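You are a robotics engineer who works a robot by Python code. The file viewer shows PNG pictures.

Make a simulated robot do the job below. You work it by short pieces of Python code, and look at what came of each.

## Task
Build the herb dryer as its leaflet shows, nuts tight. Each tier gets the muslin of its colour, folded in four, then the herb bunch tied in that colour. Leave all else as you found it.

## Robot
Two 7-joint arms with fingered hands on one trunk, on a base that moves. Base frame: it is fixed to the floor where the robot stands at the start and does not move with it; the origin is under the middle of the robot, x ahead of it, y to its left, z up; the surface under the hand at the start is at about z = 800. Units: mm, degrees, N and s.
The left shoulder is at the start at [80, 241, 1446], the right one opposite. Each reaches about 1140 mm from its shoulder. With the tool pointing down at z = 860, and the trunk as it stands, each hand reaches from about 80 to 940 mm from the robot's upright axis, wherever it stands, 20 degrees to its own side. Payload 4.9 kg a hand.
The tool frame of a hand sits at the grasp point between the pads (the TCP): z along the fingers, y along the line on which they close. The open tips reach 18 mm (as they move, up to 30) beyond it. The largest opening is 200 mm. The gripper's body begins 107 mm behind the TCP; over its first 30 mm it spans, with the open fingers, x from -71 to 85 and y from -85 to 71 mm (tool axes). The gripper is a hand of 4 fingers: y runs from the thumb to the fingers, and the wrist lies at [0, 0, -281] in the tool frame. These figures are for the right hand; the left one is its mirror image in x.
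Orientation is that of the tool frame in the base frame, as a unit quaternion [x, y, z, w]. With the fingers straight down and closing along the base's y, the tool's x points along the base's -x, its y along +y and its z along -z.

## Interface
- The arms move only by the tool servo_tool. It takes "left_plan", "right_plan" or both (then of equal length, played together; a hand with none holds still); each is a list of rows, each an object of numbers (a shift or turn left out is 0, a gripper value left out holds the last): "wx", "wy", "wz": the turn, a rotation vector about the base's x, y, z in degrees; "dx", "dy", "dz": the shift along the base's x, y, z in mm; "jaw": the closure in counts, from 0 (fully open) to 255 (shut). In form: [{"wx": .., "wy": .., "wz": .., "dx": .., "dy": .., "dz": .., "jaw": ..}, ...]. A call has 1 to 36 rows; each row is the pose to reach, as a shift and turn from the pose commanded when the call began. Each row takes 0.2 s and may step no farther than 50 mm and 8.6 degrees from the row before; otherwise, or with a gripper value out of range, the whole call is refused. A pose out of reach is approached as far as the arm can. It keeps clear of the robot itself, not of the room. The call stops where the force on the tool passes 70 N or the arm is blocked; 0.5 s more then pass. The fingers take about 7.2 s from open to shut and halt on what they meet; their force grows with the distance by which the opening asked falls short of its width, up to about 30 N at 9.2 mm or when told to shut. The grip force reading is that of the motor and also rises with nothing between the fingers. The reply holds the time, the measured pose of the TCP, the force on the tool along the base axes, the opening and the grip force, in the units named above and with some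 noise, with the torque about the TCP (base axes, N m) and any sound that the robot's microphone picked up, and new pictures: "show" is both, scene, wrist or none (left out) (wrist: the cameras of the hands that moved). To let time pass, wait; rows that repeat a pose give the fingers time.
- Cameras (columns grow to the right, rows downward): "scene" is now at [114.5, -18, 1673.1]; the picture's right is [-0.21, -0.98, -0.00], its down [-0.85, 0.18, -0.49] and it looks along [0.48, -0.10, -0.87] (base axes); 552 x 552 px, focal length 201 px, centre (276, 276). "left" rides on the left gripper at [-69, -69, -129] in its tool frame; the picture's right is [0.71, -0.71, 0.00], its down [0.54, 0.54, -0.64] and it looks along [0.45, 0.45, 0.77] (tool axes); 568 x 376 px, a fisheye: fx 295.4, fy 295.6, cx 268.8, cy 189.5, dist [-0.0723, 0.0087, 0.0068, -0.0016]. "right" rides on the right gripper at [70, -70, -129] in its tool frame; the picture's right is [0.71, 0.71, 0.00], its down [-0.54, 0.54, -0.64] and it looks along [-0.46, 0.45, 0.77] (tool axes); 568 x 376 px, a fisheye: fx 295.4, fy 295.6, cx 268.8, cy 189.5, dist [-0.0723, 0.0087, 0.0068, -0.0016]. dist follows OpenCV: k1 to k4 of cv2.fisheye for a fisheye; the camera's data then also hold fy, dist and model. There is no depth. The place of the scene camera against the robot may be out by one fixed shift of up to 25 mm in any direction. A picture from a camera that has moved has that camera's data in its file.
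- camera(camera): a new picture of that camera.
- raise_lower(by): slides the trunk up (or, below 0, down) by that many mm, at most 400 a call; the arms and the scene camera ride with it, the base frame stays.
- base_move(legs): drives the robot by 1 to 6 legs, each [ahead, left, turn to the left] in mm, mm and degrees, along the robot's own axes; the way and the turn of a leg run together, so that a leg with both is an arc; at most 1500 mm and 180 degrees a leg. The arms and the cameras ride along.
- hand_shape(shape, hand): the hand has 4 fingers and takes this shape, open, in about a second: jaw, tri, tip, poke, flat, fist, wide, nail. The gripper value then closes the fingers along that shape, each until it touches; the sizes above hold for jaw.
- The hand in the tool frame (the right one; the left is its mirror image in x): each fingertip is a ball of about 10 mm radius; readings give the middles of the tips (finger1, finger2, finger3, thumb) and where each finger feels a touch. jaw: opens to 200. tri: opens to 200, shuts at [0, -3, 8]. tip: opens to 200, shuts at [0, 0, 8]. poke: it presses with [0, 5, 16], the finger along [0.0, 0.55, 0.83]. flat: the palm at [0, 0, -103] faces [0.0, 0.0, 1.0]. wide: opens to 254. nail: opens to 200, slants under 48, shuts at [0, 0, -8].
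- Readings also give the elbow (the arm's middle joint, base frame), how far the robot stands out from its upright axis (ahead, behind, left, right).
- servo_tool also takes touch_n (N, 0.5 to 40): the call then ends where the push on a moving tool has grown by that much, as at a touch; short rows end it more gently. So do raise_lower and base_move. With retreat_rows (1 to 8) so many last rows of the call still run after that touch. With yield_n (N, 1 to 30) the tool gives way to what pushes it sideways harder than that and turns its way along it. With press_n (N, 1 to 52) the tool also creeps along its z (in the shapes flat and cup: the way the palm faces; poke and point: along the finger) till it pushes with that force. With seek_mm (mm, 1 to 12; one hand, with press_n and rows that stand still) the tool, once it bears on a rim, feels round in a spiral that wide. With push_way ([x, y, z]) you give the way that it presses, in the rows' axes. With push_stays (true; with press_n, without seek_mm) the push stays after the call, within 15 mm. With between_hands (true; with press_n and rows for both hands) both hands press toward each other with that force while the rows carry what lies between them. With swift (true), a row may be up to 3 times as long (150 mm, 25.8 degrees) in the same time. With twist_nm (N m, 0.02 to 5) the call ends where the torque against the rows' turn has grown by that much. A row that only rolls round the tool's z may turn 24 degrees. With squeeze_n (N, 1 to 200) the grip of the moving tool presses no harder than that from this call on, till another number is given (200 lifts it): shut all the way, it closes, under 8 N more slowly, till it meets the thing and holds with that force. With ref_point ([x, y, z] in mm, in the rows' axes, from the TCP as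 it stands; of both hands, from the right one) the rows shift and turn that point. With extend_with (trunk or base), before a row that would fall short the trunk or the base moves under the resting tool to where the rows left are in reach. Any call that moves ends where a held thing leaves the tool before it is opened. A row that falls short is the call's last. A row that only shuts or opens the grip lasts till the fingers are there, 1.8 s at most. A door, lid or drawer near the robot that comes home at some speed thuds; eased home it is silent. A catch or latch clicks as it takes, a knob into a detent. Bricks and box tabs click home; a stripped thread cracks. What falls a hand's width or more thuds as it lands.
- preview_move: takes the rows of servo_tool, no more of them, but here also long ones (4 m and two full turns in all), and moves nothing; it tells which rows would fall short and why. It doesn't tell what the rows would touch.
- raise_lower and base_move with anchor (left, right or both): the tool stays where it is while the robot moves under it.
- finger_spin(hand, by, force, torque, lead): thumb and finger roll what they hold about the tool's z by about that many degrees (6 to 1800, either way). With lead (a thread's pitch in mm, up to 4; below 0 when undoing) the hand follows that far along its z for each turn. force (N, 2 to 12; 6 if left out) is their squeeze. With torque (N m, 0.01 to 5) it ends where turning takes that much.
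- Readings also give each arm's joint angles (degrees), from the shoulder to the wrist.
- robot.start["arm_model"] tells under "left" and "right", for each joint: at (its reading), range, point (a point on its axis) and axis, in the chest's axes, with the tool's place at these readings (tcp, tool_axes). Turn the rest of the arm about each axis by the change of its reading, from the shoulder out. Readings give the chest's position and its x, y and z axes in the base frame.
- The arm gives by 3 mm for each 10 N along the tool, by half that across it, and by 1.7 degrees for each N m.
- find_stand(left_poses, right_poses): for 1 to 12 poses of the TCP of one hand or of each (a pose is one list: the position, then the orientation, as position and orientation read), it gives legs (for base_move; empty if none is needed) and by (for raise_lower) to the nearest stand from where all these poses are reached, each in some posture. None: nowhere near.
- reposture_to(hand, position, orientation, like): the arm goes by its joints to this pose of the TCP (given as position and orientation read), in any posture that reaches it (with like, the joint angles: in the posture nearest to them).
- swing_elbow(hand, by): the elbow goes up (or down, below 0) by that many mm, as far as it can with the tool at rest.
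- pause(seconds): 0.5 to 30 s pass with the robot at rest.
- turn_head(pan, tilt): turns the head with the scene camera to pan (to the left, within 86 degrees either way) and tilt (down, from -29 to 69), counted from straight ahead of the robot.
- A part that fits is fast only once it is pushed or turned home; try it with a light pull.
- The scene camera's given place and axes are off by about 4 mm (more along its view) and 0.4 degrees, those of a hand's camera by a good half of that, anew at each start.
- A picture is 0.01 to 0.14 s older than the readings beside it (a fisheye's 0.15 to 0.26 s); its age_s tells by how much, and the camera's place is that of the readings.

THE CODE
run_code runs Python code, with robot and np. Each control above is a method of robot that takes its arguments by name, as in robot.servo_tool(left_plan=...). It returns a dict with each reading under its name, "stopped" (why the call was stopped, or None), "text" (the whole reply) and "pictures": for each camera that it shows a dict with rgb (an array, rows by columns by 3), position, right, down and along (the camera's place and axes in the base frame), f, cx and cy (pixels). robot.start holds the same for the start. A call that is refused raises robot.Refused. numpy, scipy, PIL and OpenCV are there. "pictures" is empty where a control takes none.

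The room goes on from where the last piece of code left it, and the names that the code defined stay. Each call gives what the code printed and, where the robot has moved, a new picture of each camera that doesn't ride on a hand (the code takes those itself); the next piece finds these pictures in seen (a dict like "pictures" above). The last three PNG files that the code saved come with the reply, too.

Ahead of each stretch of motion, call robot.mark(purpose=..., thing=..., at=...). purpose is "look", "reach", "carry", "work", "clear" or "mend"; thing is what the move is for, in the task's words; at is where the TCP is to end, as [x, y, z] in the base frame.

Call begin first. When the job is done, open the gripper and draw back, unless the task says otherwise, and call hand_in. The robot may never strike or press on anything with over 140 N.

Request:
begin()

```text
The code runs in /workdir/runs/start0.
time_s: 0.0
left_position: [492.0, 72.2, 980.9]
left_orientation: [0.0, 1.0, 0.001, -0.001]
left_ft_force: [0.0, 0.0, 0.0]
left_moment: [0.0, 0.0, 0.0]
left_finger_gap: 199.9
left_finger_force: 0.0
left_shape: jaw
left_fingertips: [[-109.6, -0.2, 7.7], [0.3, 110.6, 7.6], [110.6, 0.1, 7.9], [0.0, -108.8, 7.8]]
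left_joint angles: [41.8, 66.0, -102.6, 124.2, -116.9, 93.7, -5.8]
left_elbow: [409.0, 480.0, 1256.0]
right_position: [586.3, -340.6, 942.1]
right_orientation: [0.0, 1.0, 0.001, -0.001]
right_ft_force: [0.0, 0.0, 0.0]
right_moment: [0.0, 0.0, 0.0]
right_finger_gap: 199.9
right_finger_force: 0.0
right_shape: jaw
right_fingertips: [[109.1, 0.0, 7.9], [0.6, 108.7, 8.2], [-108.3, 0.2, 7.9], [0.2, -109.9, 7.5]]
right_joint angles: [65.3, 78.1, -110.4, 110.9, 71.0, -75.7, -39.8]
right_elbow: [297.0, -619.0, 1340.0]
trunk travel left (down, up): [-464.0, 376.0]
robot x, y, heading: [0.3, 2.1, 0.0]
stands out: [710.0, 300.0, 560.0, 700.0]
chest position: [6.0, -1.4, 1446.1]
chest axes: [[1.0, 0.0, -0.0042], [0.0, 1.0, 0.001], [0.0042, -0.001, 1.0]]
head pan, tilt: [-11.8, 60.3]
at 0 s; pictures: scene
```

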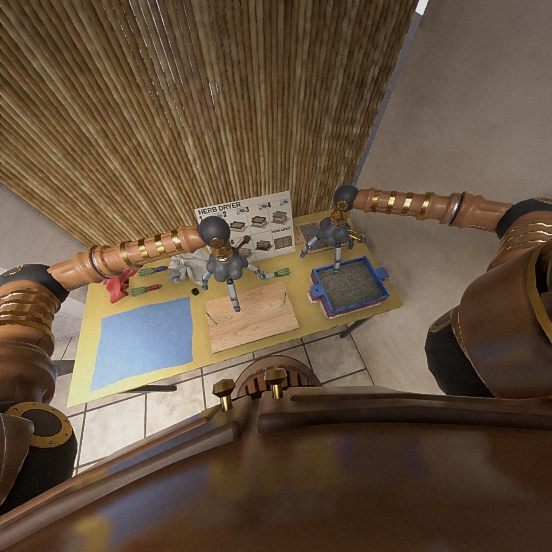

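```python
from PIL import Image
import json, os
print(robot.start.keys())
print(robot.start['arm_model'])
def save(p,name,scale=1,box=None):
    im=Image.fromarray(p['rgb'])
    if box: im=im.crop(box)
    if scale!=1: im=im.resize((int(im.width*scale),int(im.height*scale)),Image.LANCZOS)
    im.save(name)
P={}
for c in ['scene','left','right']:
    r=robot.camera(camera=c)
    P[c]=r['pictures'][c]
    print({k:v for k,v in P[c].items() if k!='rgb'})
save(P['scene'],'s.png',4,(60,170,420,420))
save(P['left'],'l.png',2.5)
save(P['right'],'r.png',2.5)
```

```text
dict_keys(['stopped', 'text', 'time_s', 'left_position', 'left_orientation', 'left_ft_force', 'left_moment', 'left_finger_gap', 'left_finger_force', 'left_shape', 'left_fingertips', 'left_joint angles', 'left_elbow', 'right_position', 'right_orientation', 'right_ft_force', 'right_moment', 'right_finger_gap', 'right_finger_force', 'right_shape', 'right_fingertips', 'right_joint angles', 'right_elbow', 'trunk travel left (down, up)', 'robot x, y, heading', 'stands out', 'chest position', 'chest axes', 'head pan, tilt', 'pictures', 'arm_model'])
{'left': {'at': [41.77, 65.98, -102.59, 124.17, -116.85, 93.66, -5.78], 'range': [[-107.0, 107.0], [-66.0, 124.0], [-147.0, 147.0], [2.0, 147.0], [-164.0, 164.0], [-115.0, 115.0], [-172.0, 172.0]], 'point': [[73.5, 242.5, 110.5], [74.0, 242.4, 0.2], [165.6, 324.0, -54.1], [403.6, 481.7, -188.9], [453.8, 353.1, -198.7], [482.0, 74.4, -180.4], [482.4, 74.4, -250.4]], 'axis': [[-0.0042, 0.001, 1.0], [0.6662, -0.7458, 0.0035], [-0.6829, -0.6081, 0.4049], [-0.4378, -0.103, -0.8932], [-0.1003, 0.9928, -0.0653], [0.9949, 0.1009, 0.0064], [-0.0065, 0.0008, 1.0]], 'slides': [False, False, False, False, False, False, False], 'tcp': [483.8, 74.2, -461.1], 'tool_axes': [[-1.0, -0.0002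, -0.0065], [-0.0002, 1.0, -0.0008], [0.0065, -0.0008, -1.0]]}, 'right': {'at': [65.25, 78.09, -110.39, 110.89, 70.97, -75.71, -39.79], 'range': [[-107.0, 107.0], [-66.0, 124.0], [-147.0, 147.0], [2.0, 147.0], [-164.0, 164.0], [-115.0, 115.0], [-172.0, 172.0]], 'point': [[73.5, -239.4, 111.0], [74.0, -239.5, 0.7], [129.1, -358.7, -26.6], [291.6, -618.0, -104.4], [401.8, -547.4, -149.4], [576.5, -338.5, -217.6], [576.9, -338.5, -287.6]], 'axis': [[0.0042, -0.001, -1.0], [-0.9082, -0.4186, -0.0034], [0.4105, -0.8888, -0.2037], [0.3935, -0.0289, 0.9189], [0.6222, 0.7442, -0.2431], [0.7681, -0.6403, 0.0058], [0.0069, -0.0008, -1.0]], 'slides': [False, False, False, False, False, False, False], 'tcp': [578.4, -338.7, -498.3], 'tool_axes': [[-1.0, 0.0004, -0.0069], [0.0004, 1.0, -0.0008], [0.0069, -0.0008, -1.0]]}}
{'position': array([ 114.5,  -18. , 1673.1]), 'right': array([-2.051e-01, -9.787e-01, -1.000e-04]), 'down': array([-0.8526,  0.1787, -0.491 ]), 'along': array([ 0.4806, -0.1006, -0.8711]), 'f': 200.7, 'cx': 276.0, 'cy': 276.0, 'age_s': 0.035}
{'position': array([ 561. ,    2.8, 1110. ]), 'right': array([-7.069e-01, -7.073e-01,  5.000e-04]), 'down': array([-0.541 ,  0.5411,  0.6438]), 'along': array([-0.4557,  0.4549, -0.7652]), 'f': 295.4, 'cx': 268.8, 'cy': 189.5, 'fy': 295.6, 'dist': array([-0.0723,  0.0087,  0.0068, -0.0016]), 'model': 'fisheye', 'age_s': 0.207}
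{'position': array([ 517.2, -411. , 1070.8]), 'right': array([-7.069e-01,  7.073e-01,  7.000e-04]), 'down': array([0.5422, 0.5413, 0.6427]), 'along': array([ 0.4541,  0.4548, -0.7662]), 'f': 295.4, 'cx': 268.8, 'cy': 189.5, 'fy': 295.6, 'dist': array([-0.0723,  0.0087,  0.0068, -0.0016]), 'model': 'fisheye', 'age_s': 0.244}
at 0 s; pictures: s.png, l.png, r.png
```

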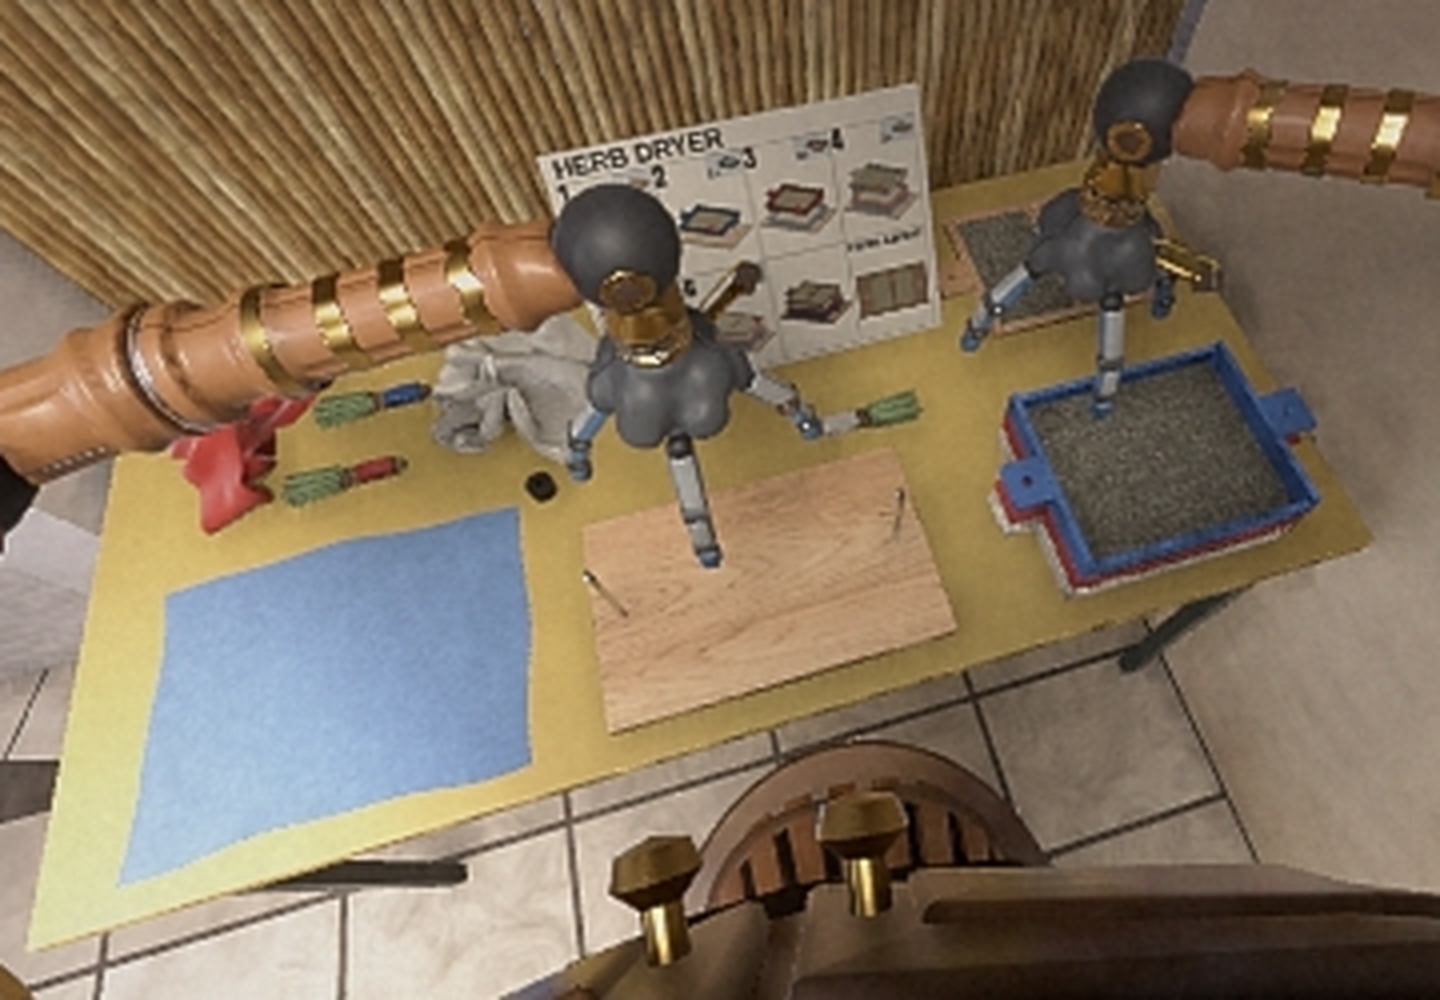

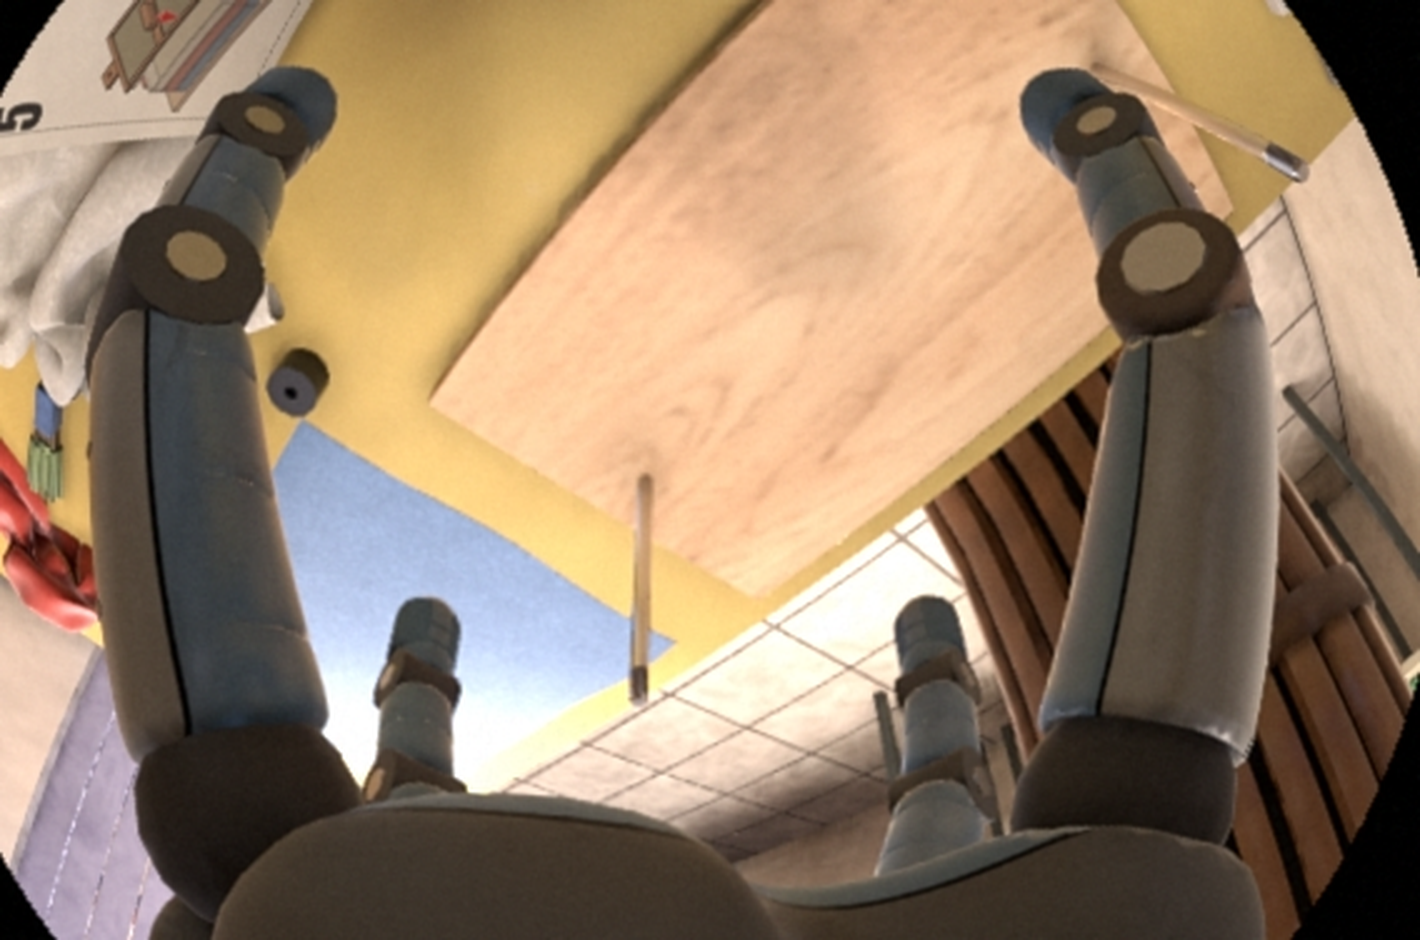

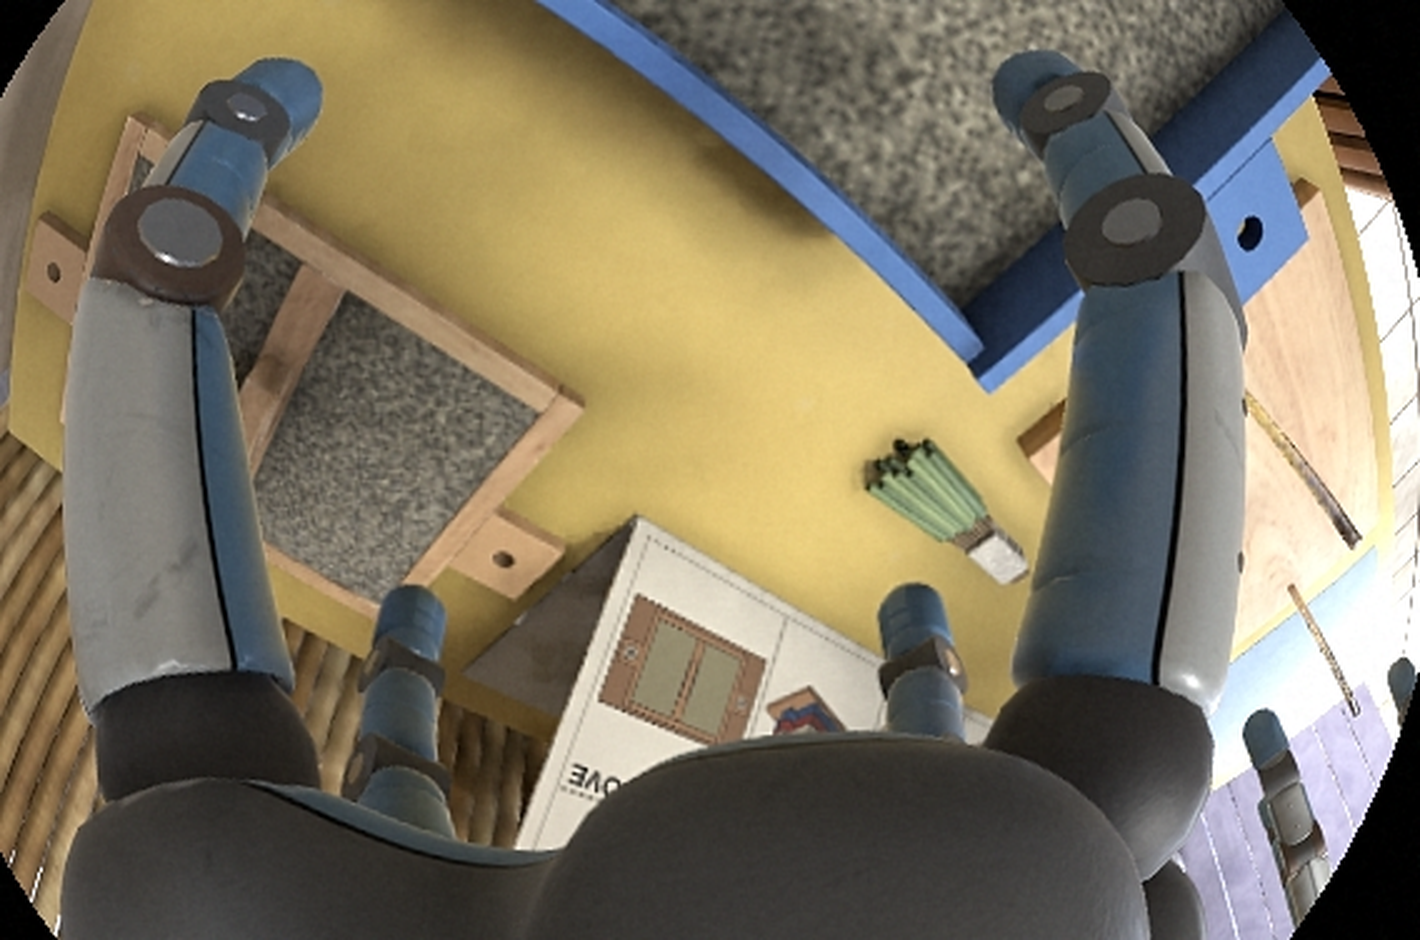

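```python
import cv2
from scipy.spatial.transform import Rotation as Rot, Slerp
from PIL import ImageDraw
def axes(p): return np.array([p['right'],p['down'],p['along']],float)
def proj(p,X):
    X=np.asarray(X,float); sh=X.shape[:-1]
    c=(X.reshape(-1,3)-p['position'])@axes(p).T
    if p.get('model')=='fisheye':
        r=np.hypot(c[:,0],c[:,1]); th=np.arctan2(r,c[:,2]); k=p['dist']
        thd=th*(1+k[0]*th**2+k[1]*th**4+k[2]*th**6+k[3]*th**8)
        s=thd/np.maximum(r,1e-9)
        u=p['f']*c[:,0]*s+p['cx']; v=p['fy']*c[:,1]*s+p['cy']
        bad=th>1.45
    else:
        u=p['f']*c[:,0]/c[:,2]+p['cx']; v=p['f']*c[:,1]/c[:,2]+p['cy']; bad=c[:,2]<=0
    u[bad]=-1e4; v[bad]=-1e4
    return np.stack([u,v],-1).reshape(sh+(2,))
def ray(p,u,v):
    if p.get('model')=='fisheye':
        x=(u-p['cx'])/p['f']; y=(v-p['cy'])/p['fy']; thd=np.hypot(x,y); k=p['dist']; th=thd
        for _ in range(30):
            th=thd/(1+k[0]*th**2+k[1]*th**4+k[2]*th**6+k[3]*th**8)
        s=np.sin(th)/max(thd,1e-9); c=np.array([x*s,y*s,np.cos(th)])
    else:
        c=np.array([(u-p['cx'])/p['f'],(v-p['cy'])/p['f'],1.])
    d=c@axes(p); return d/np.linalg.norm(d)
def hit(p,u,v,z=800):
    d=ray(p,u,v); return p['position']+d*(z-p['position'][2])/d[2]
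def tri(obs):
    A=np.zeros((3,3)); b=np.zeros(3)
    for p,u,v in obs:
        d=ray(p,u,v); M=np.eye(3)-np.outer(d,d); A+=M; b+=M@p['position']
    X=np.linalg.solve(A,b)
    res=[np.linalg.norm(np.cross(X-p['position'],ray(p,u,v))) for p,u,v in obs]
    return X,np.round(res,1)
def grab(c,n=6):
    ps=[robot.camera(camera=c)['pictures'][c] for _ in range(n)]
    p=dict(ps[-1]); p['rgb']=np.mean([q['rgb'].astype(float) for q in ps],0).round().astype(np.uint8)
    for k in ['position','right','down','along']: p[k]=np.mean([q[k] for q in ps],0)
    return p
def ortho(p,name,xr,yr,z=800,s=1.0,grid=50,marks=(),gain=1.0):
    # picture: up=+x, left=+y
    xs=np.arange(xr[1],xr[0],-1/s); ys=np.arange(yr[1],yr[0],-1/s)
    X,Y=np.meshgrid(xs,ys,indexing='ij')
    uv=proj(p,np.stack([X,Y,np.full_like(X,z)],-1)).astype(np.float32)
    im=cv2.remap(p['rgb'],uv[...,0],uv[...,1],cv2.INTER_CUBIC)
    if gain!=1: im=np.clip(im.astype(float)*gain,0,255).astype(np.uint8)
    if name is None: return im
    I=Image.fromarray(im); d=ImageDraw.Draw(I,'RGBA')
    if grid:
        for x in range(int(np.ceil(xr[0]/grid)*grid),int(xr[1]),grid):
            d.line([(0,(xr[1]-x)*s),(I.width,(xr[1]-x)*s)],fill=(255,255,255,70)); d.text((2,(xr[1]-x)*s),str(x),fill=(255,0,255,255))
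        for y in range(int(np.ceil(yr[0]/grid)*grid),int(yr[1]),grid):
            d.line([((yr[1]-y)*s,0),((yr[1]-y)*s,I.height)],fill=(255,255,255,70)); d.text(((yr[1]-y)*s+2,2),str(y),fill=(255,0,255,255))
    for m in marks:
        a,b=(yr[1]-m[1])*s,(xr[1]-m[0])*s; d.line([(a-6,b),(a+6,b)],fill=(0,255,0,255)); d.line([(a,b-6),(a,b+6)],fill=(0,255,0,255))
    I.save(name); return im
S0=grab('scene',12); L0=grab('left'); R0=grab('right')
ortho(S0,'o.png',(250,1000),(-720,720),800,1.1)
save(S0,'s.png',10,(185,185,305,270))
ortho(L0,'ol.png',(300,800),(-250,400),800,2)
print(robot.camera(camera='scene')['text'])
```

```text
taken
at 0 s; pictures: o.png, s.png, ol.png
```

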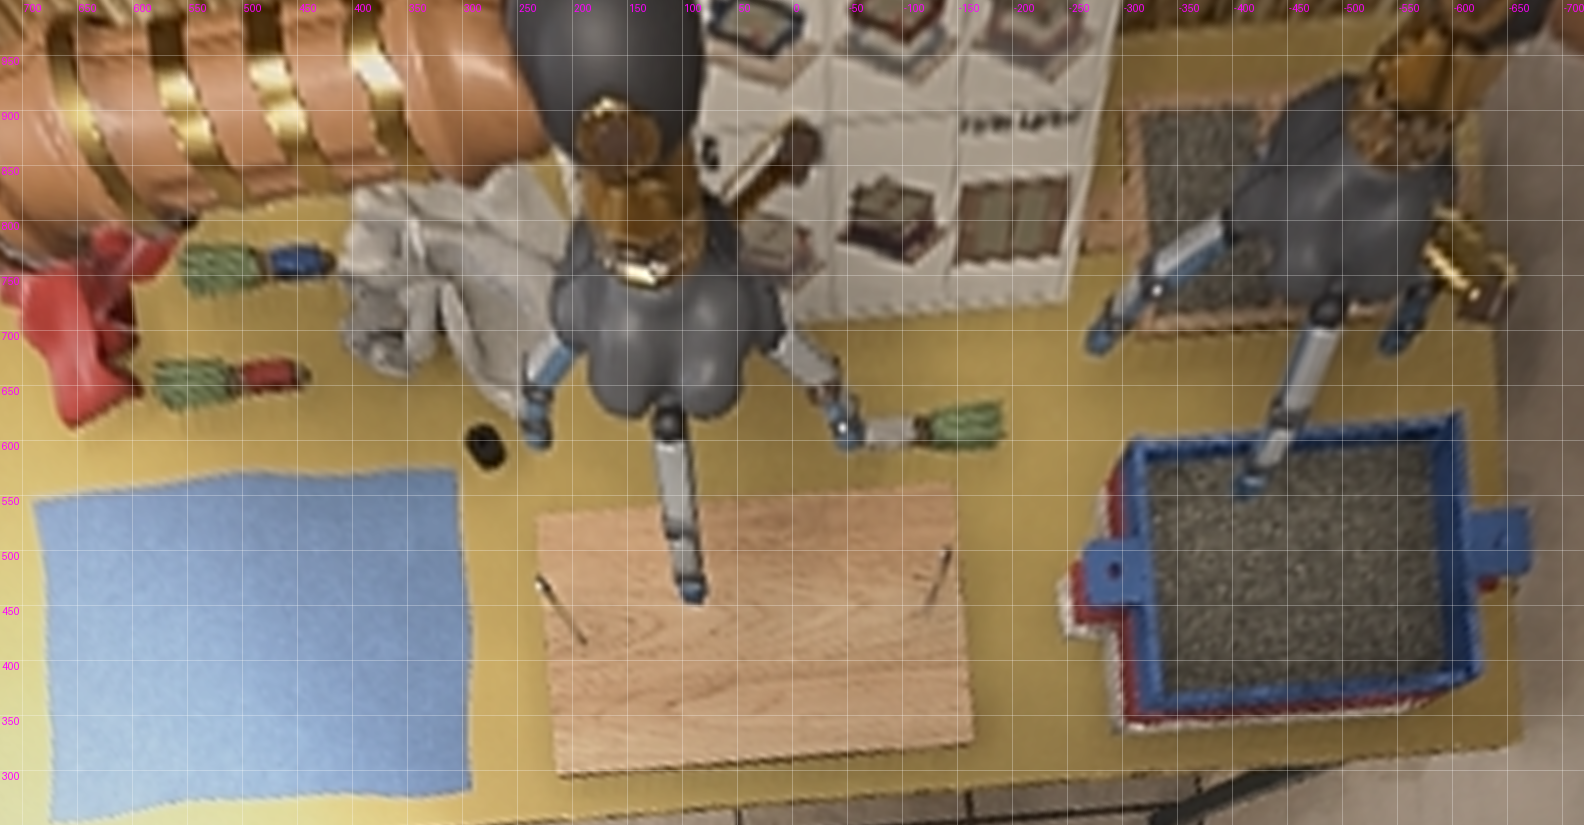

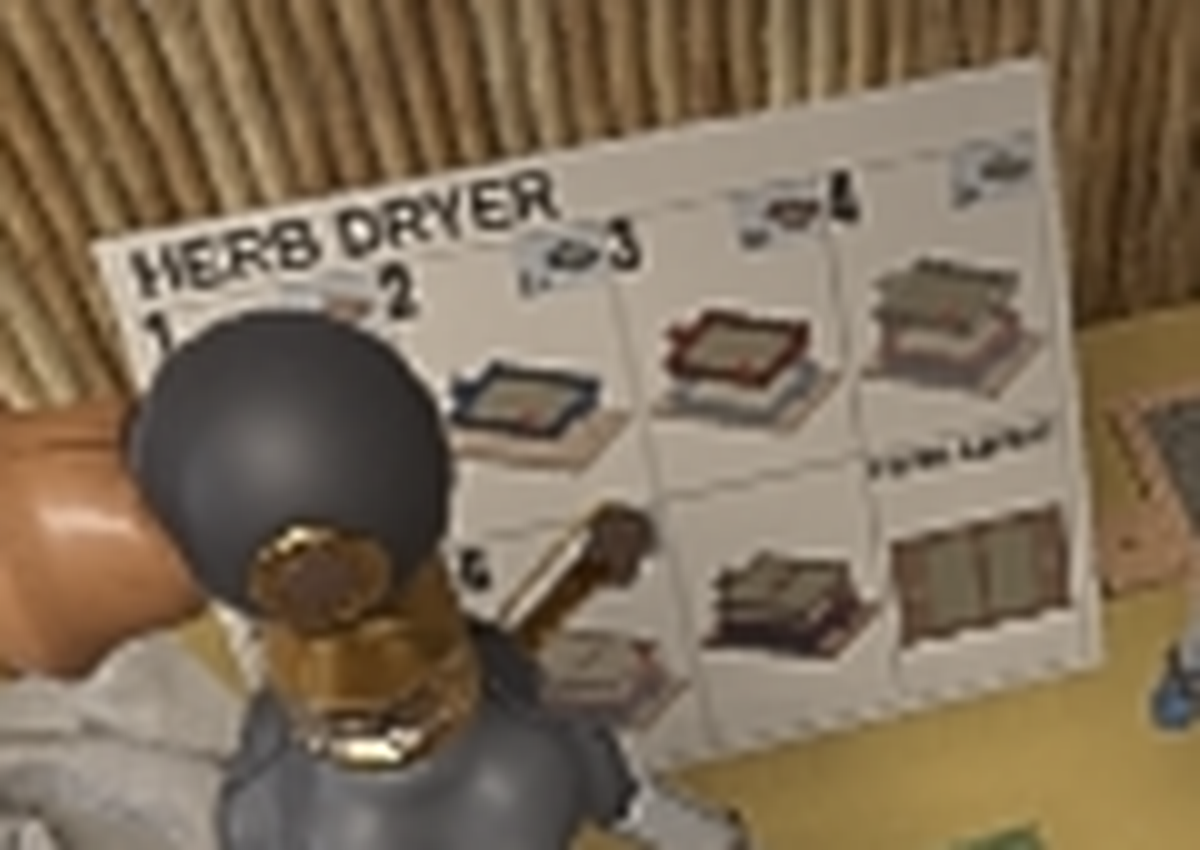

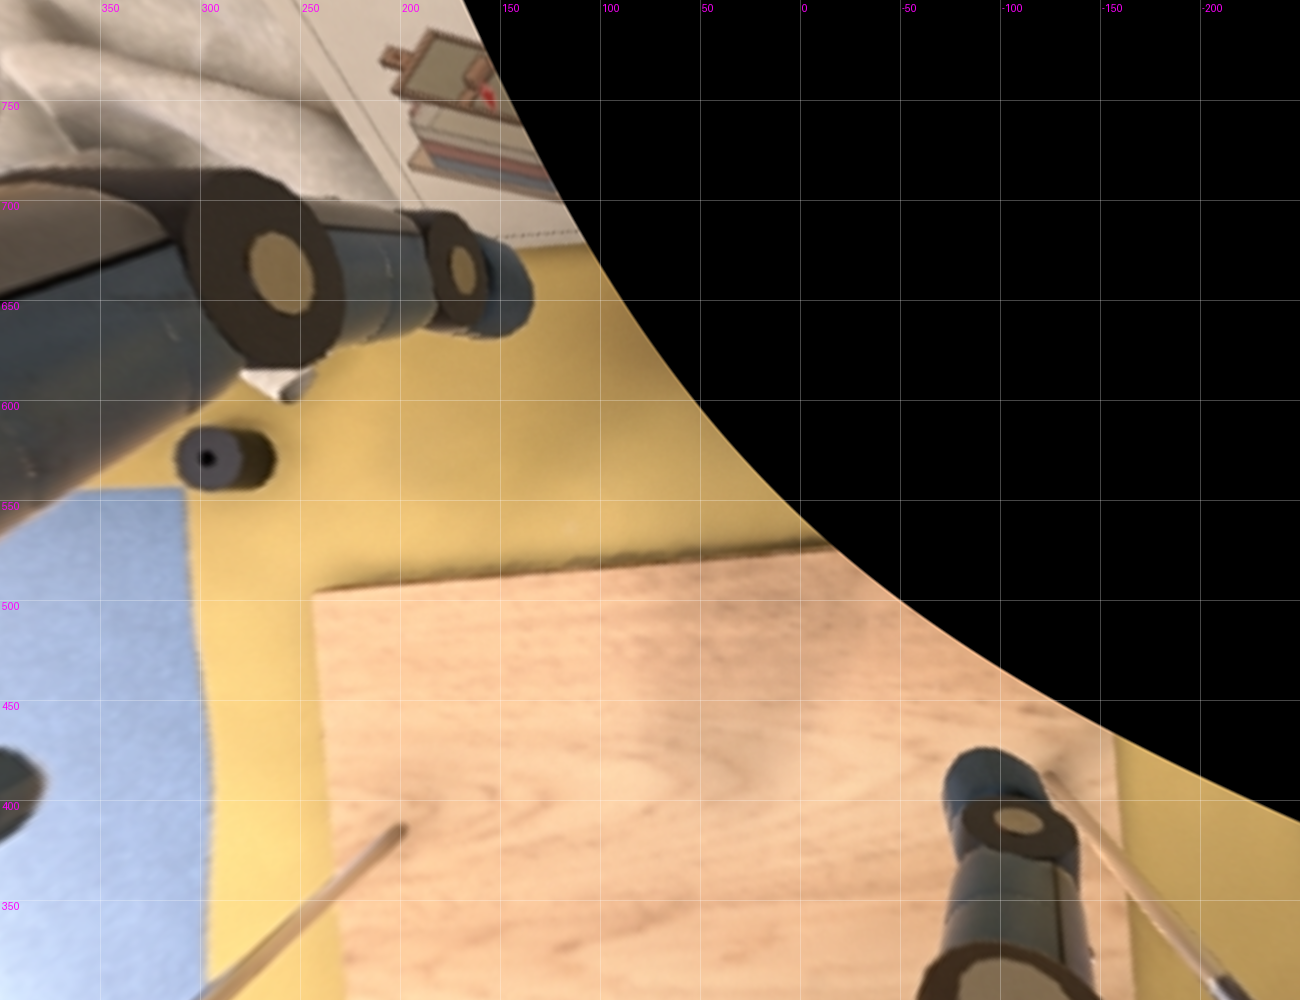

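```python
def zoom(p,name,box,s=6,step=10,marks=(),gain=1.0):
    x0,y0,x1,y1=box
    W,H=int((x1-x0)*s),int((y1-y0)*s)
    U,V=np.meshgrid(x0+np.arange(W)/s,y0+np.arange(H)/s)
    im=cv2.remap(p['rgb'],U.astype(np.float32),V.astype(np.float32),cv2.INTER_CUBIC)
    if gain!=1: im=np.clip(im.astype(float)*gain,0,255).astype(np.uint8)
    I=Image.fromarray(im); d=ImageDraw.Draw(I,'RGBA')
    if step:
        for u in range(int(np.ceil(x0/step)*step),int(x1),step):
            d.line([((u-x0)*s,0),((u-x0)*s,H)],fill=(255,255,255,45)); d.text(((u-x0)*s+2,2),str(u),fill=(255,0,255,255))
        for v in range(int(np.ceil(y0/step)*step),int(y1),step):
            d.line([(0,(v-y0)*s),(W,(v-y0)*s)],fill=(255,255,255,45)); d.text((2,(v-y0)*s+2),str(v),fill=(255,0,255,255))
    for m in marks:
        u,v=proj(p,np.array(m,float)) if len(m)==3 else m
        a,b=(u-x0)*s,(v-y0)*s; d.line([(a-6,b),(a+6,b)],fill=(0,255,0,255)); d.line([(a,b-6),(a,b+6)],fill=(0,255,0,255))
    if name: I.save(name)
    return I
zoom(S0,'s.png',(180,240,410,365),7)
zoom(L0,'l.png',(80,0,560,300),3,20)
zoom(R0,'r.png',(320,0,568,300),4,20)
```

```text
at 0 s; pictures: s.png, l.png, r.png
```

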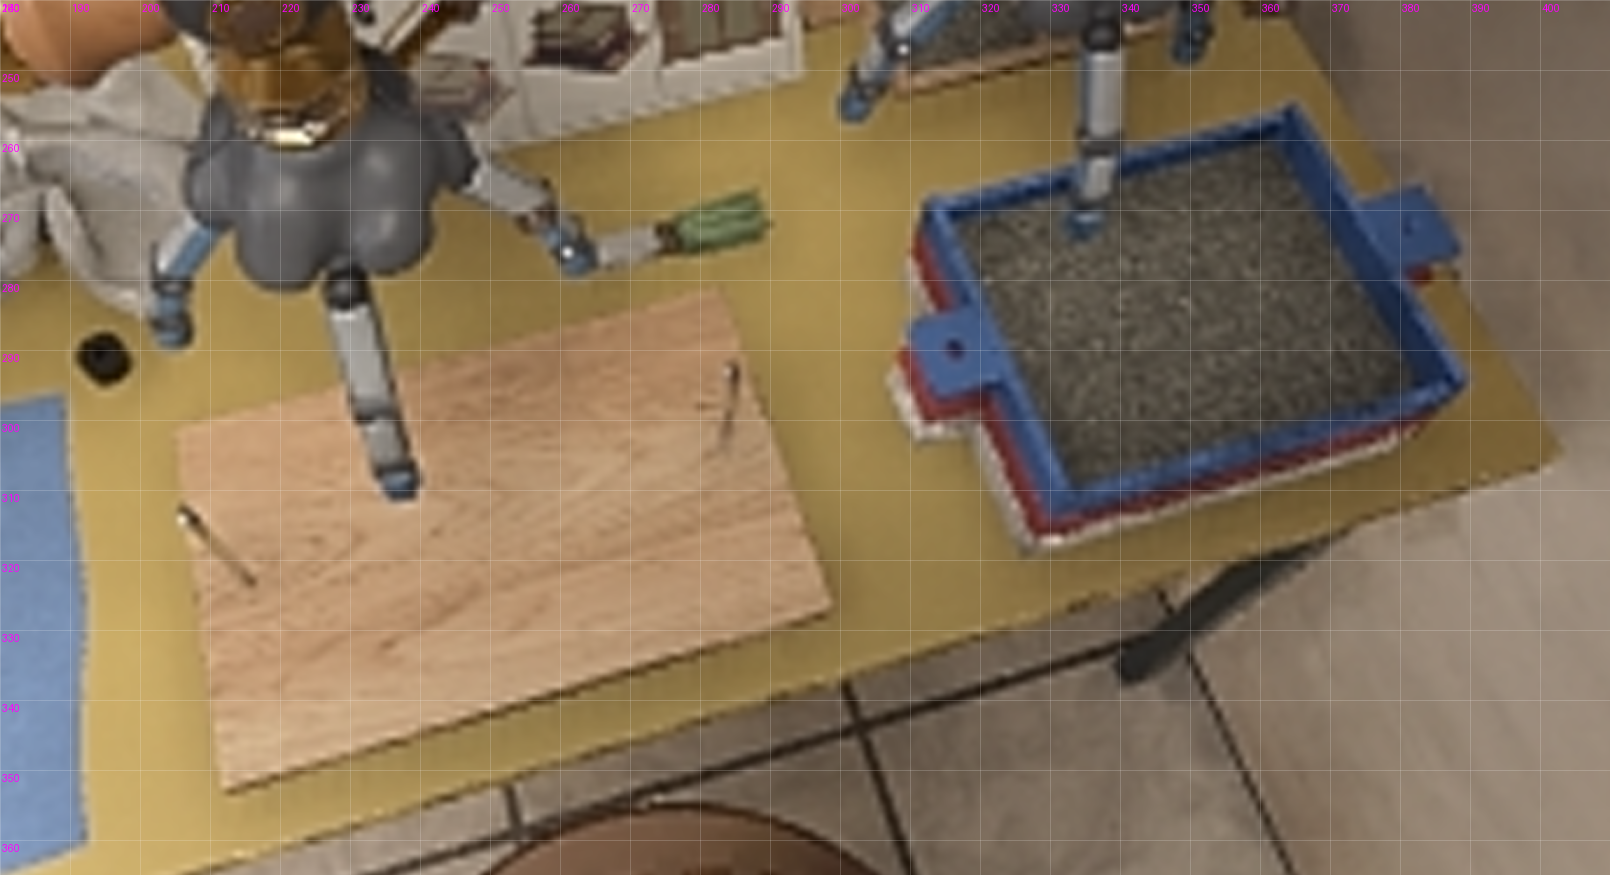

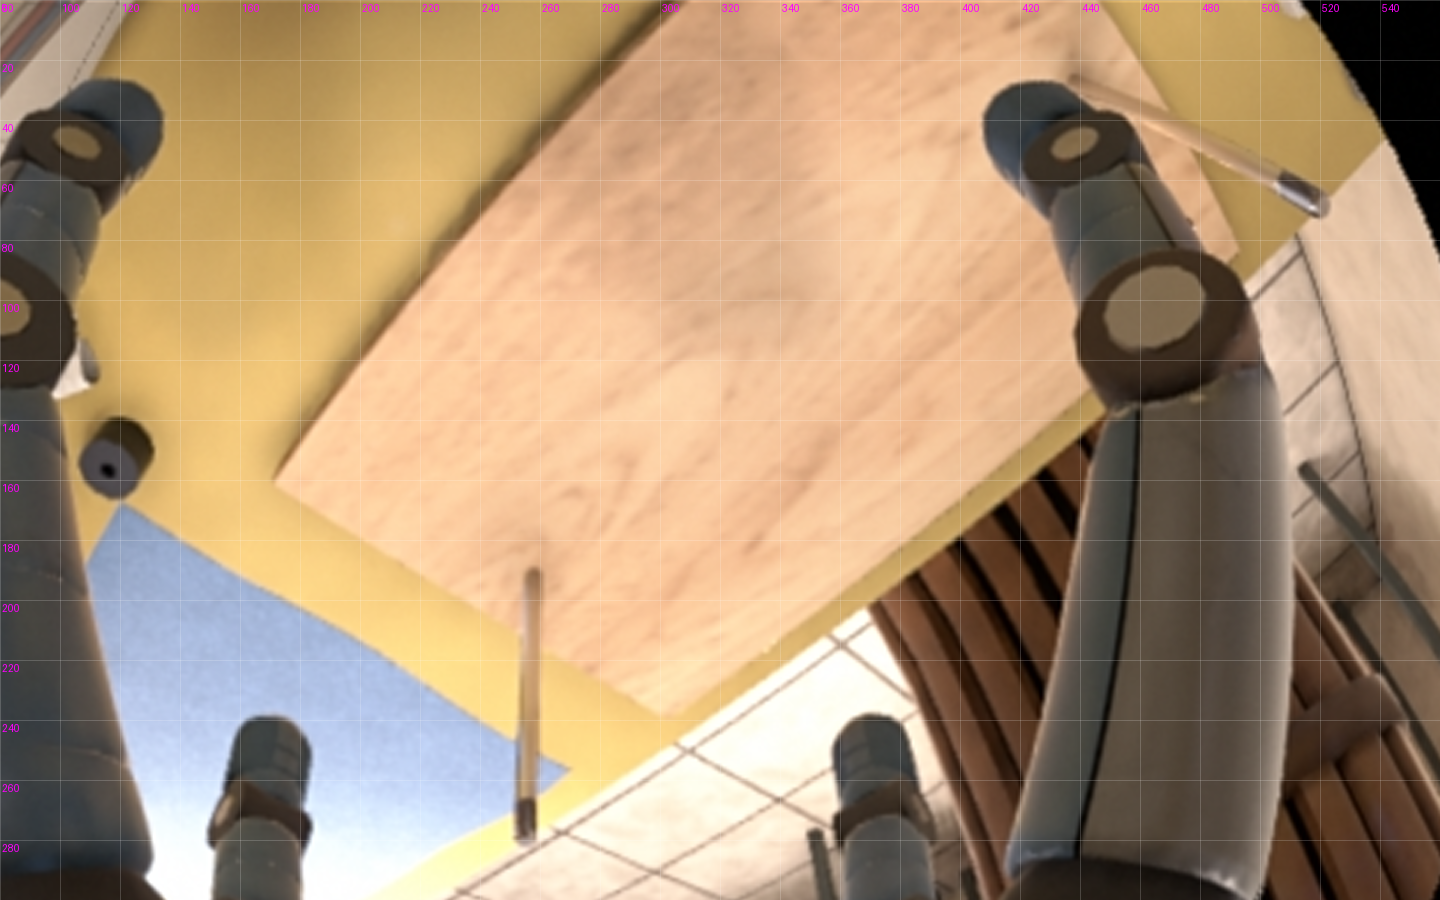

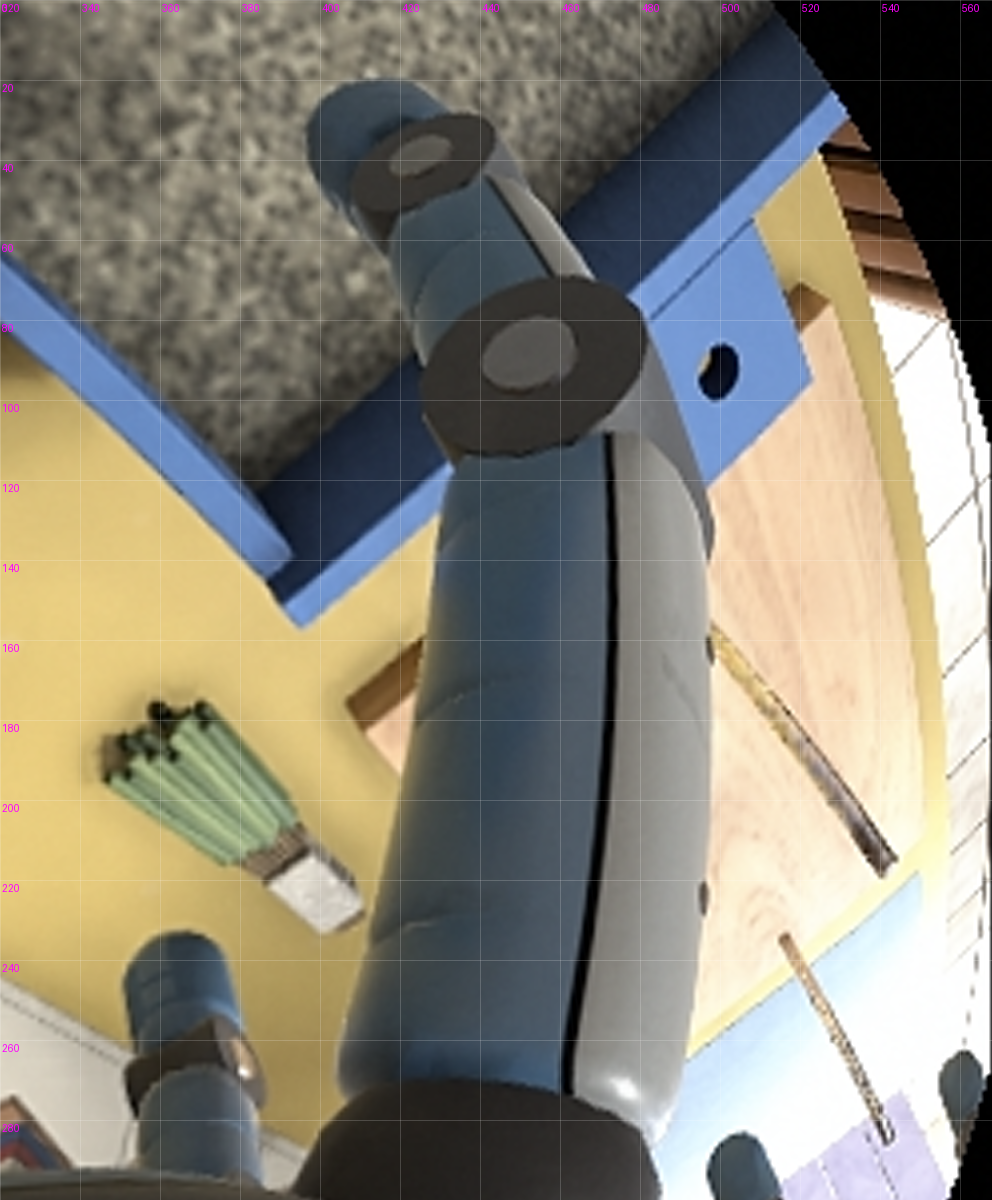

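```python
print('rodL top',tri([(L0,255,279.5),(R0,542,285)]))
print('rodL bot',tri([(L0,257.7,190),(R0,516,234)]))
print('rodR top',tri([(L0,520,68.5),(R0,541.5,216.5)]))
print('corner far right top',hit(R0,410.5,183,815),hit(R0,406.5,176,800))
print('near right',tri([(L0,493,84),(R0,527.5,76)]))
print('cloth corner', tri([(L0,270.5,256),(R0,549.5,217.5)]))
for nm,uv in dict(rodLtop=(206,313.3),rodLbot=(216,323.3),rodRtop=(284.7,292.3),rodRbot=(283.5,304)).items():
    print(nm,hit(S0,*uv,815),hit(S0,*uv,925))
def Rm(q): return Rot.from_quat(q).as_matrix()
st=robot.start
def tipsW(st,h): return np.array(st[h+'_position'])+np.array(st[h+'_fingertips'])@Rm(st[h+'_orientation']).T
def circ(p,c,r=10):
    d=c-p['position']; D=np.linalg.norm(d); d/=D; a=np.cross(d,[0,0,1.]); a/=np.linalg.norm(a); b=np.cross(d,a)
    t=np.linspace(0,2*np.pi,24,endpoint=False); rr=r*np.sqrt(1-r*r/D/D)
    return proj(p,c-d*r*r/D+rr*(np.outer(np.cos(t),a)+np.outer(np.sin(t),b)))
def tipsheet(p,T,name,w=32,s=6):
    ims=[]
    for c in T:
        u,v=proj(p,c); box=(round(u)-w,round(v)-w,round(u)+w,round(v)+w)
        I=zoom(p,None,box,s,10); d=ImageDraw.Draw(I)
        for a,b in circ(p,c): d.ellipse([(a-box[0])*s-1,(b-box[1])*s-1,(a-box[0])*s+1,(b-box[1])*s+1],fill=(0,255,0))
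        ims.append(np.array(I))
    Image.fromarray(np.hstack(ims)).save(name)
tipsheet(L0,tipsW(st,'left'),'l.png'); tipsheet(R0,tipsW(st,'right'),'r.png')
tipsheet(S0,np.vstack([tipsW(st,'left')[1:],tipsW(st,'right')]),'s.png',12,9)
```

```text
rodL top (array([393.07395765, 192.27789609, 946.70504721]), array([3.1, 3.1]))
rodL bot (array([393.83211716, 191.2773225 , 810.84349143]), array([1., 1.]))
rodR top (array([ 419.08538244, -117.88763099,  949.19159076]), array([2.5, 2.5]))
corner far right top [ 538.72854275 -143.57257684  815.        ] [ 538.98888751 -142.81654733  800.        ]
near right (array([ 307.65482861, -158.5642573 ,  813.51653078]), array([3.1, 3.1]))
cloth corner (array([265.08767683, 295.96250109, 793.32463404]), array([2.7, 2.7]))
rodLtop [465.54455434 226.29203378 815.        ] [420.54408705 194.97619214 925.        ]
rodLbot [411.01181637 185.57202991 815.        ] [373.001911  159.4760932 925.       ]
rodRtop [ 493.60217505 -139.05177316  815.        ] [ 445.0049961  -123.53412364  925.        ]
rodRbot [ 437.78195171 -120.50625982  815.        ] [ 396.34037767 -107.36596314  925.        ]
at 0 s; pictures: l.png, r.png, s.png
```

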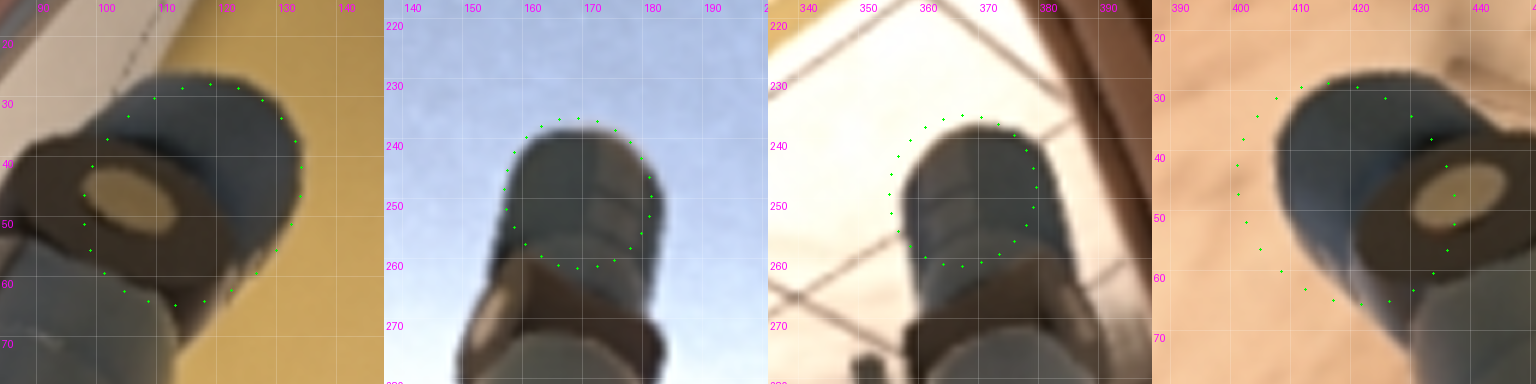

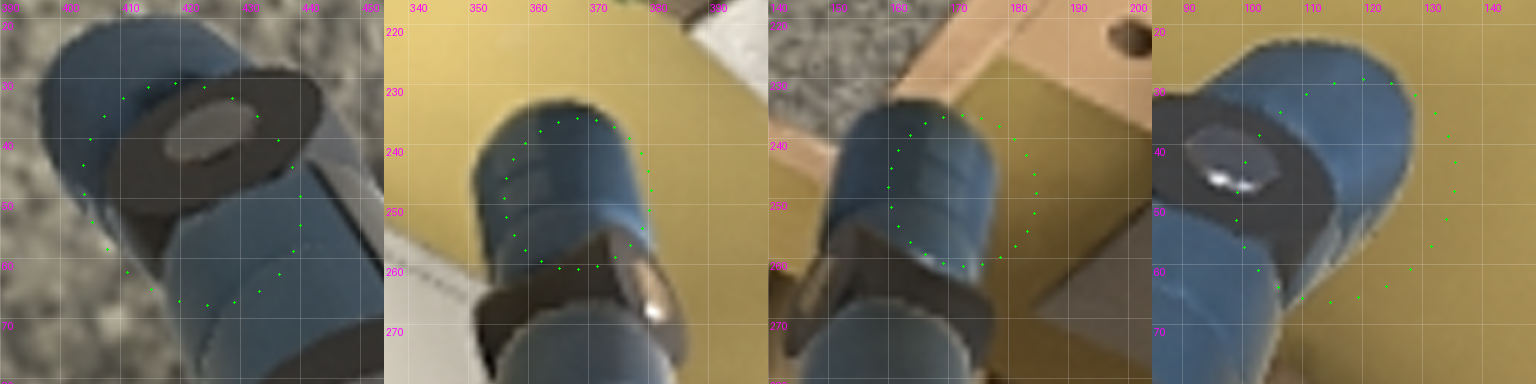

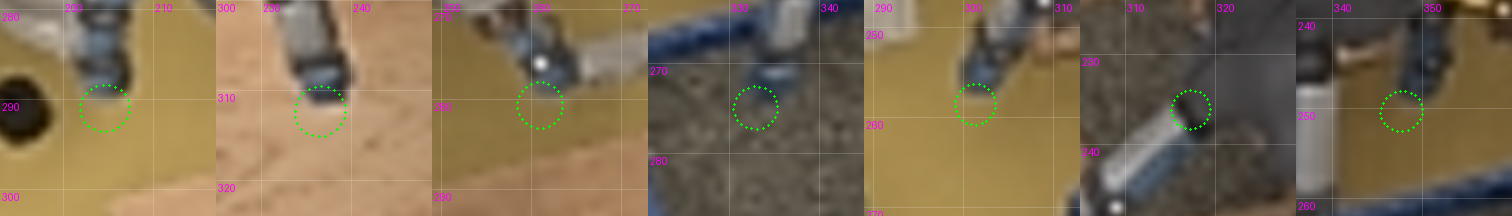

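```python
from scipy.optimize import least_squares
from scipy.ndimage import map_coordinates
def edgepts(p,c,angs,r0,r1):
    out=[]; im=p['rgb'].astype(float)
    for a in np.radians(angs):
        rs=np.arange(r0,r1,0.1); U=c[0]+rs*np.cos(a); V=c[1]-rs*np.sin(a)
        g=np.stack([map_coordinates(im[...,k],[V,U],order=3,prefilter=True) for k in range(3)],-1)
        gr=np.linalg.norm(np.gradient(g,axis=0),axis=1); i=gr.argmax(); out.append((U[i],V[i]))
    return np.array(out)
EP={'left':[edgepts(L0,(116,44),range(-30,111,14),13,23),edgepts(L0,(170,251),range(0,151,15),9,17),edgepts(L0,(370,251),range(30,181,15),9,17),edgepts(L0,(425,44),range(70,211,14),13,23)],
    'right':[edgepts(R0,(415,37),range(70,211,14),13,23),edgepts(R0,(364,246),range(30,181,15),9,17),edgepts(R0,(164,246),range(0,151,15),9,17),edgepts(R0,(110,40),range(-30,111,14),13,23)]}
CAL={'left':np.zeros(6),'right':np.zeros(6),'scene':np.zeros(6)}
def corr(p,x):
    q=dict(p); A=axes(p); q['position']=p['position']+x[:3]@A
    A2=Rot.from_rotvec(np.radians(x[3:6])).as_matrix().T@A
    q['right'],q['down'],q['along']=A2; return q
NOM={'left':np.array([[-110,0,8],[0,110,8],[110,0,8],[0,-110,8.]]),'right':np.array([[110,0,8],[0,110,8],[-110,0,8],[0,-110,8.]])}
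def tipres(h,p,x,r):
    q=corr(p,x); T=np.array(st[h+'_position'])+NOM[h]@Rm(st[h+'_orientation']).T; res=[]
    for c,E in zip(T,EP[h]):
        for u,v in E: res.append(np.linalg.norm(np.cross(c-q['position'],ray(q,u,v)))-r)
    return np.array(res)
for h,p in [('left',L0),('right',R0)]:
    f=lambda x: np.r_[tipres(h,p,x,x[6])/0.4,x[:3]/2.5,x[3:6]/0.3,(x[6]-10)/0.5]
    s=least_squares(f,np.r_[np.zeros(6),10]); print(h,s.x.round(2),tipres(h,p,s.x,s.x[6]).round(1)); CAL[h]=s.x[:6]
L0c=corr(L0,CAL['left']); R0c=corr(R0,CAL['right'])
print('rodL top',tri([(L0c,255,279.5),(R0c,542,285)]))
print('rodL bot',tri([(L0c,257.7,190),(R0c,516,234)]))
print('rodR top',tri([(L0c,520,68.5),(R0c,541.5,216.5)]))
print('near right',tri([(L0c,493,84),(R0c,527.5,76)]))
print('cloth corner', tri([(L0c,270.5,256),(R0c,549.5,217.5)]))
```

```text
left [-1.91 -1.77  3.82 -0.02  0.07  0.1  10.61] [-0.3 -0.   0.2  0.2  0.2  0.1 -0.1 -0.1 -0.4 -0.2  0.5  0.3  0.  -0.
 -0.  -0.1 -0.  -0.3 -0.1  0.2  0.2 -0.1 -0.   0.1  0.1 -0.3  0.   0.
  0.1 -0.   0.   0.3  0.1  0.4  0.1 -0.2 -0.1 -0.1  0.   0.1  0.1 -0.
 -0.1 -0.2]
right [ 3.18  3.32  3.15  0.11  0.41  0.28 10.85] [ 0.4 -0.1 -0.2 -0.3 -0.   0.2  0.1  0.2 -0.   0.1 -0.2 -0.3  0.2  0.2
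  0.   0.  -0.  -0.2  0.1 -0.1  0.1  0.4 -0.1  0.2  0.1 -0.2 -0.   0.1
 -0.2 -0.3 -0.2  0.1 -0.1 -0.3 -0.1  0.1  0.3  0.2  0.3 -0.1 -0.2 -0.2
  0.1  0.3]
rodL top (array([396.69888616, 188.47824682, 949.92215641]), array([0.1, 0.1]))
rodL bot (array([396.83678985, 187.5018661 , 817.31846997]), array([1.6, 1.6]))
rodR top (array([ 420.86446689, -113.24006246,  950.21584584]), array([0.5, 0.5]))
near right (array([ 309.8867389 , -153.98310658,  816.32141113]), array([0.7, 0.7]))
cloth corner (array([270.54911988, 290.1267263 , 800.4185895 ]), array([1., 1.]))
at 0 s; pictures: none, as the robot has not moved
```

```python
pts=[([396.7,188.3,950],(206,313.3)),([396.8,188,816],(216,323.3)),([420.9,-113.2,950],(284.7,292.3)),([309.9,-154,816],(298.8,326.3)),([270.5,290.1,801],(192.5,360)),
 (hit(L0c,171.5,161,816),(205,301.3)),(hit(R0c,410.5,183,816),(282.7,281.2)),(hit(L0c,120.5,167.5,801),(189.2,296.2)),(hit(R0c,233.5,162.5,812),(308,252.5))][:8]
def f(x):
    q=corr(S0,x); return np.r_[np.concatenate([proj(q,np.array(X,float))-uv for X,uv in pts])/0.5,x[:3]/15,x[3:]/0.4]
s=least_squares(f,np.zeros(6)); print(s.x.round(2),(s.fun[:-6]*0.5).round(1)); CAL['scene']=s.x
S0c=corr(S0,s.x); print(S0c['position']-S0['position'])
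print('hole L',tri([(S0c,316.3,289.7),(R0c,499.5,93)]))
print('far left corner',tri([(S0c,312.3,268),(R0c,395.3,157)]))
print('ear corner',tri([(S0c,314.5,296.5),(R0c,523,95)]))
ortho(S0c,'o.png',(250,650),(-680,-200),905,3)
ortho(R0c,'r.png',(350,750),(-600,-150),905,3)
```

```text
[-3.03 11.89  5.66 -0.2   0.02 -0.07] [ 0.2 -0.2 -0.2 -0.  -0.2 -0.3 -0.2  0.6  0.3  0.2 -0.   0.3  0.1 -0.2
 -0.  -0.1]
[ -6.8016012    4.52199225 -10.76680281]
hole L (array([ 423.05521145, -250.77512121,  907.26811533]), array([0.1, 0.1]))
far left corner (array([ 528.14623672, -265.15478579,  907.34791489]), array([0.4, 0.4]))
ear corner (array([ 396.20662533, -233.23857078,  907.97733194]), array([1.7, 1.7]))
at 0 s; pictures: o.png, r.png
```

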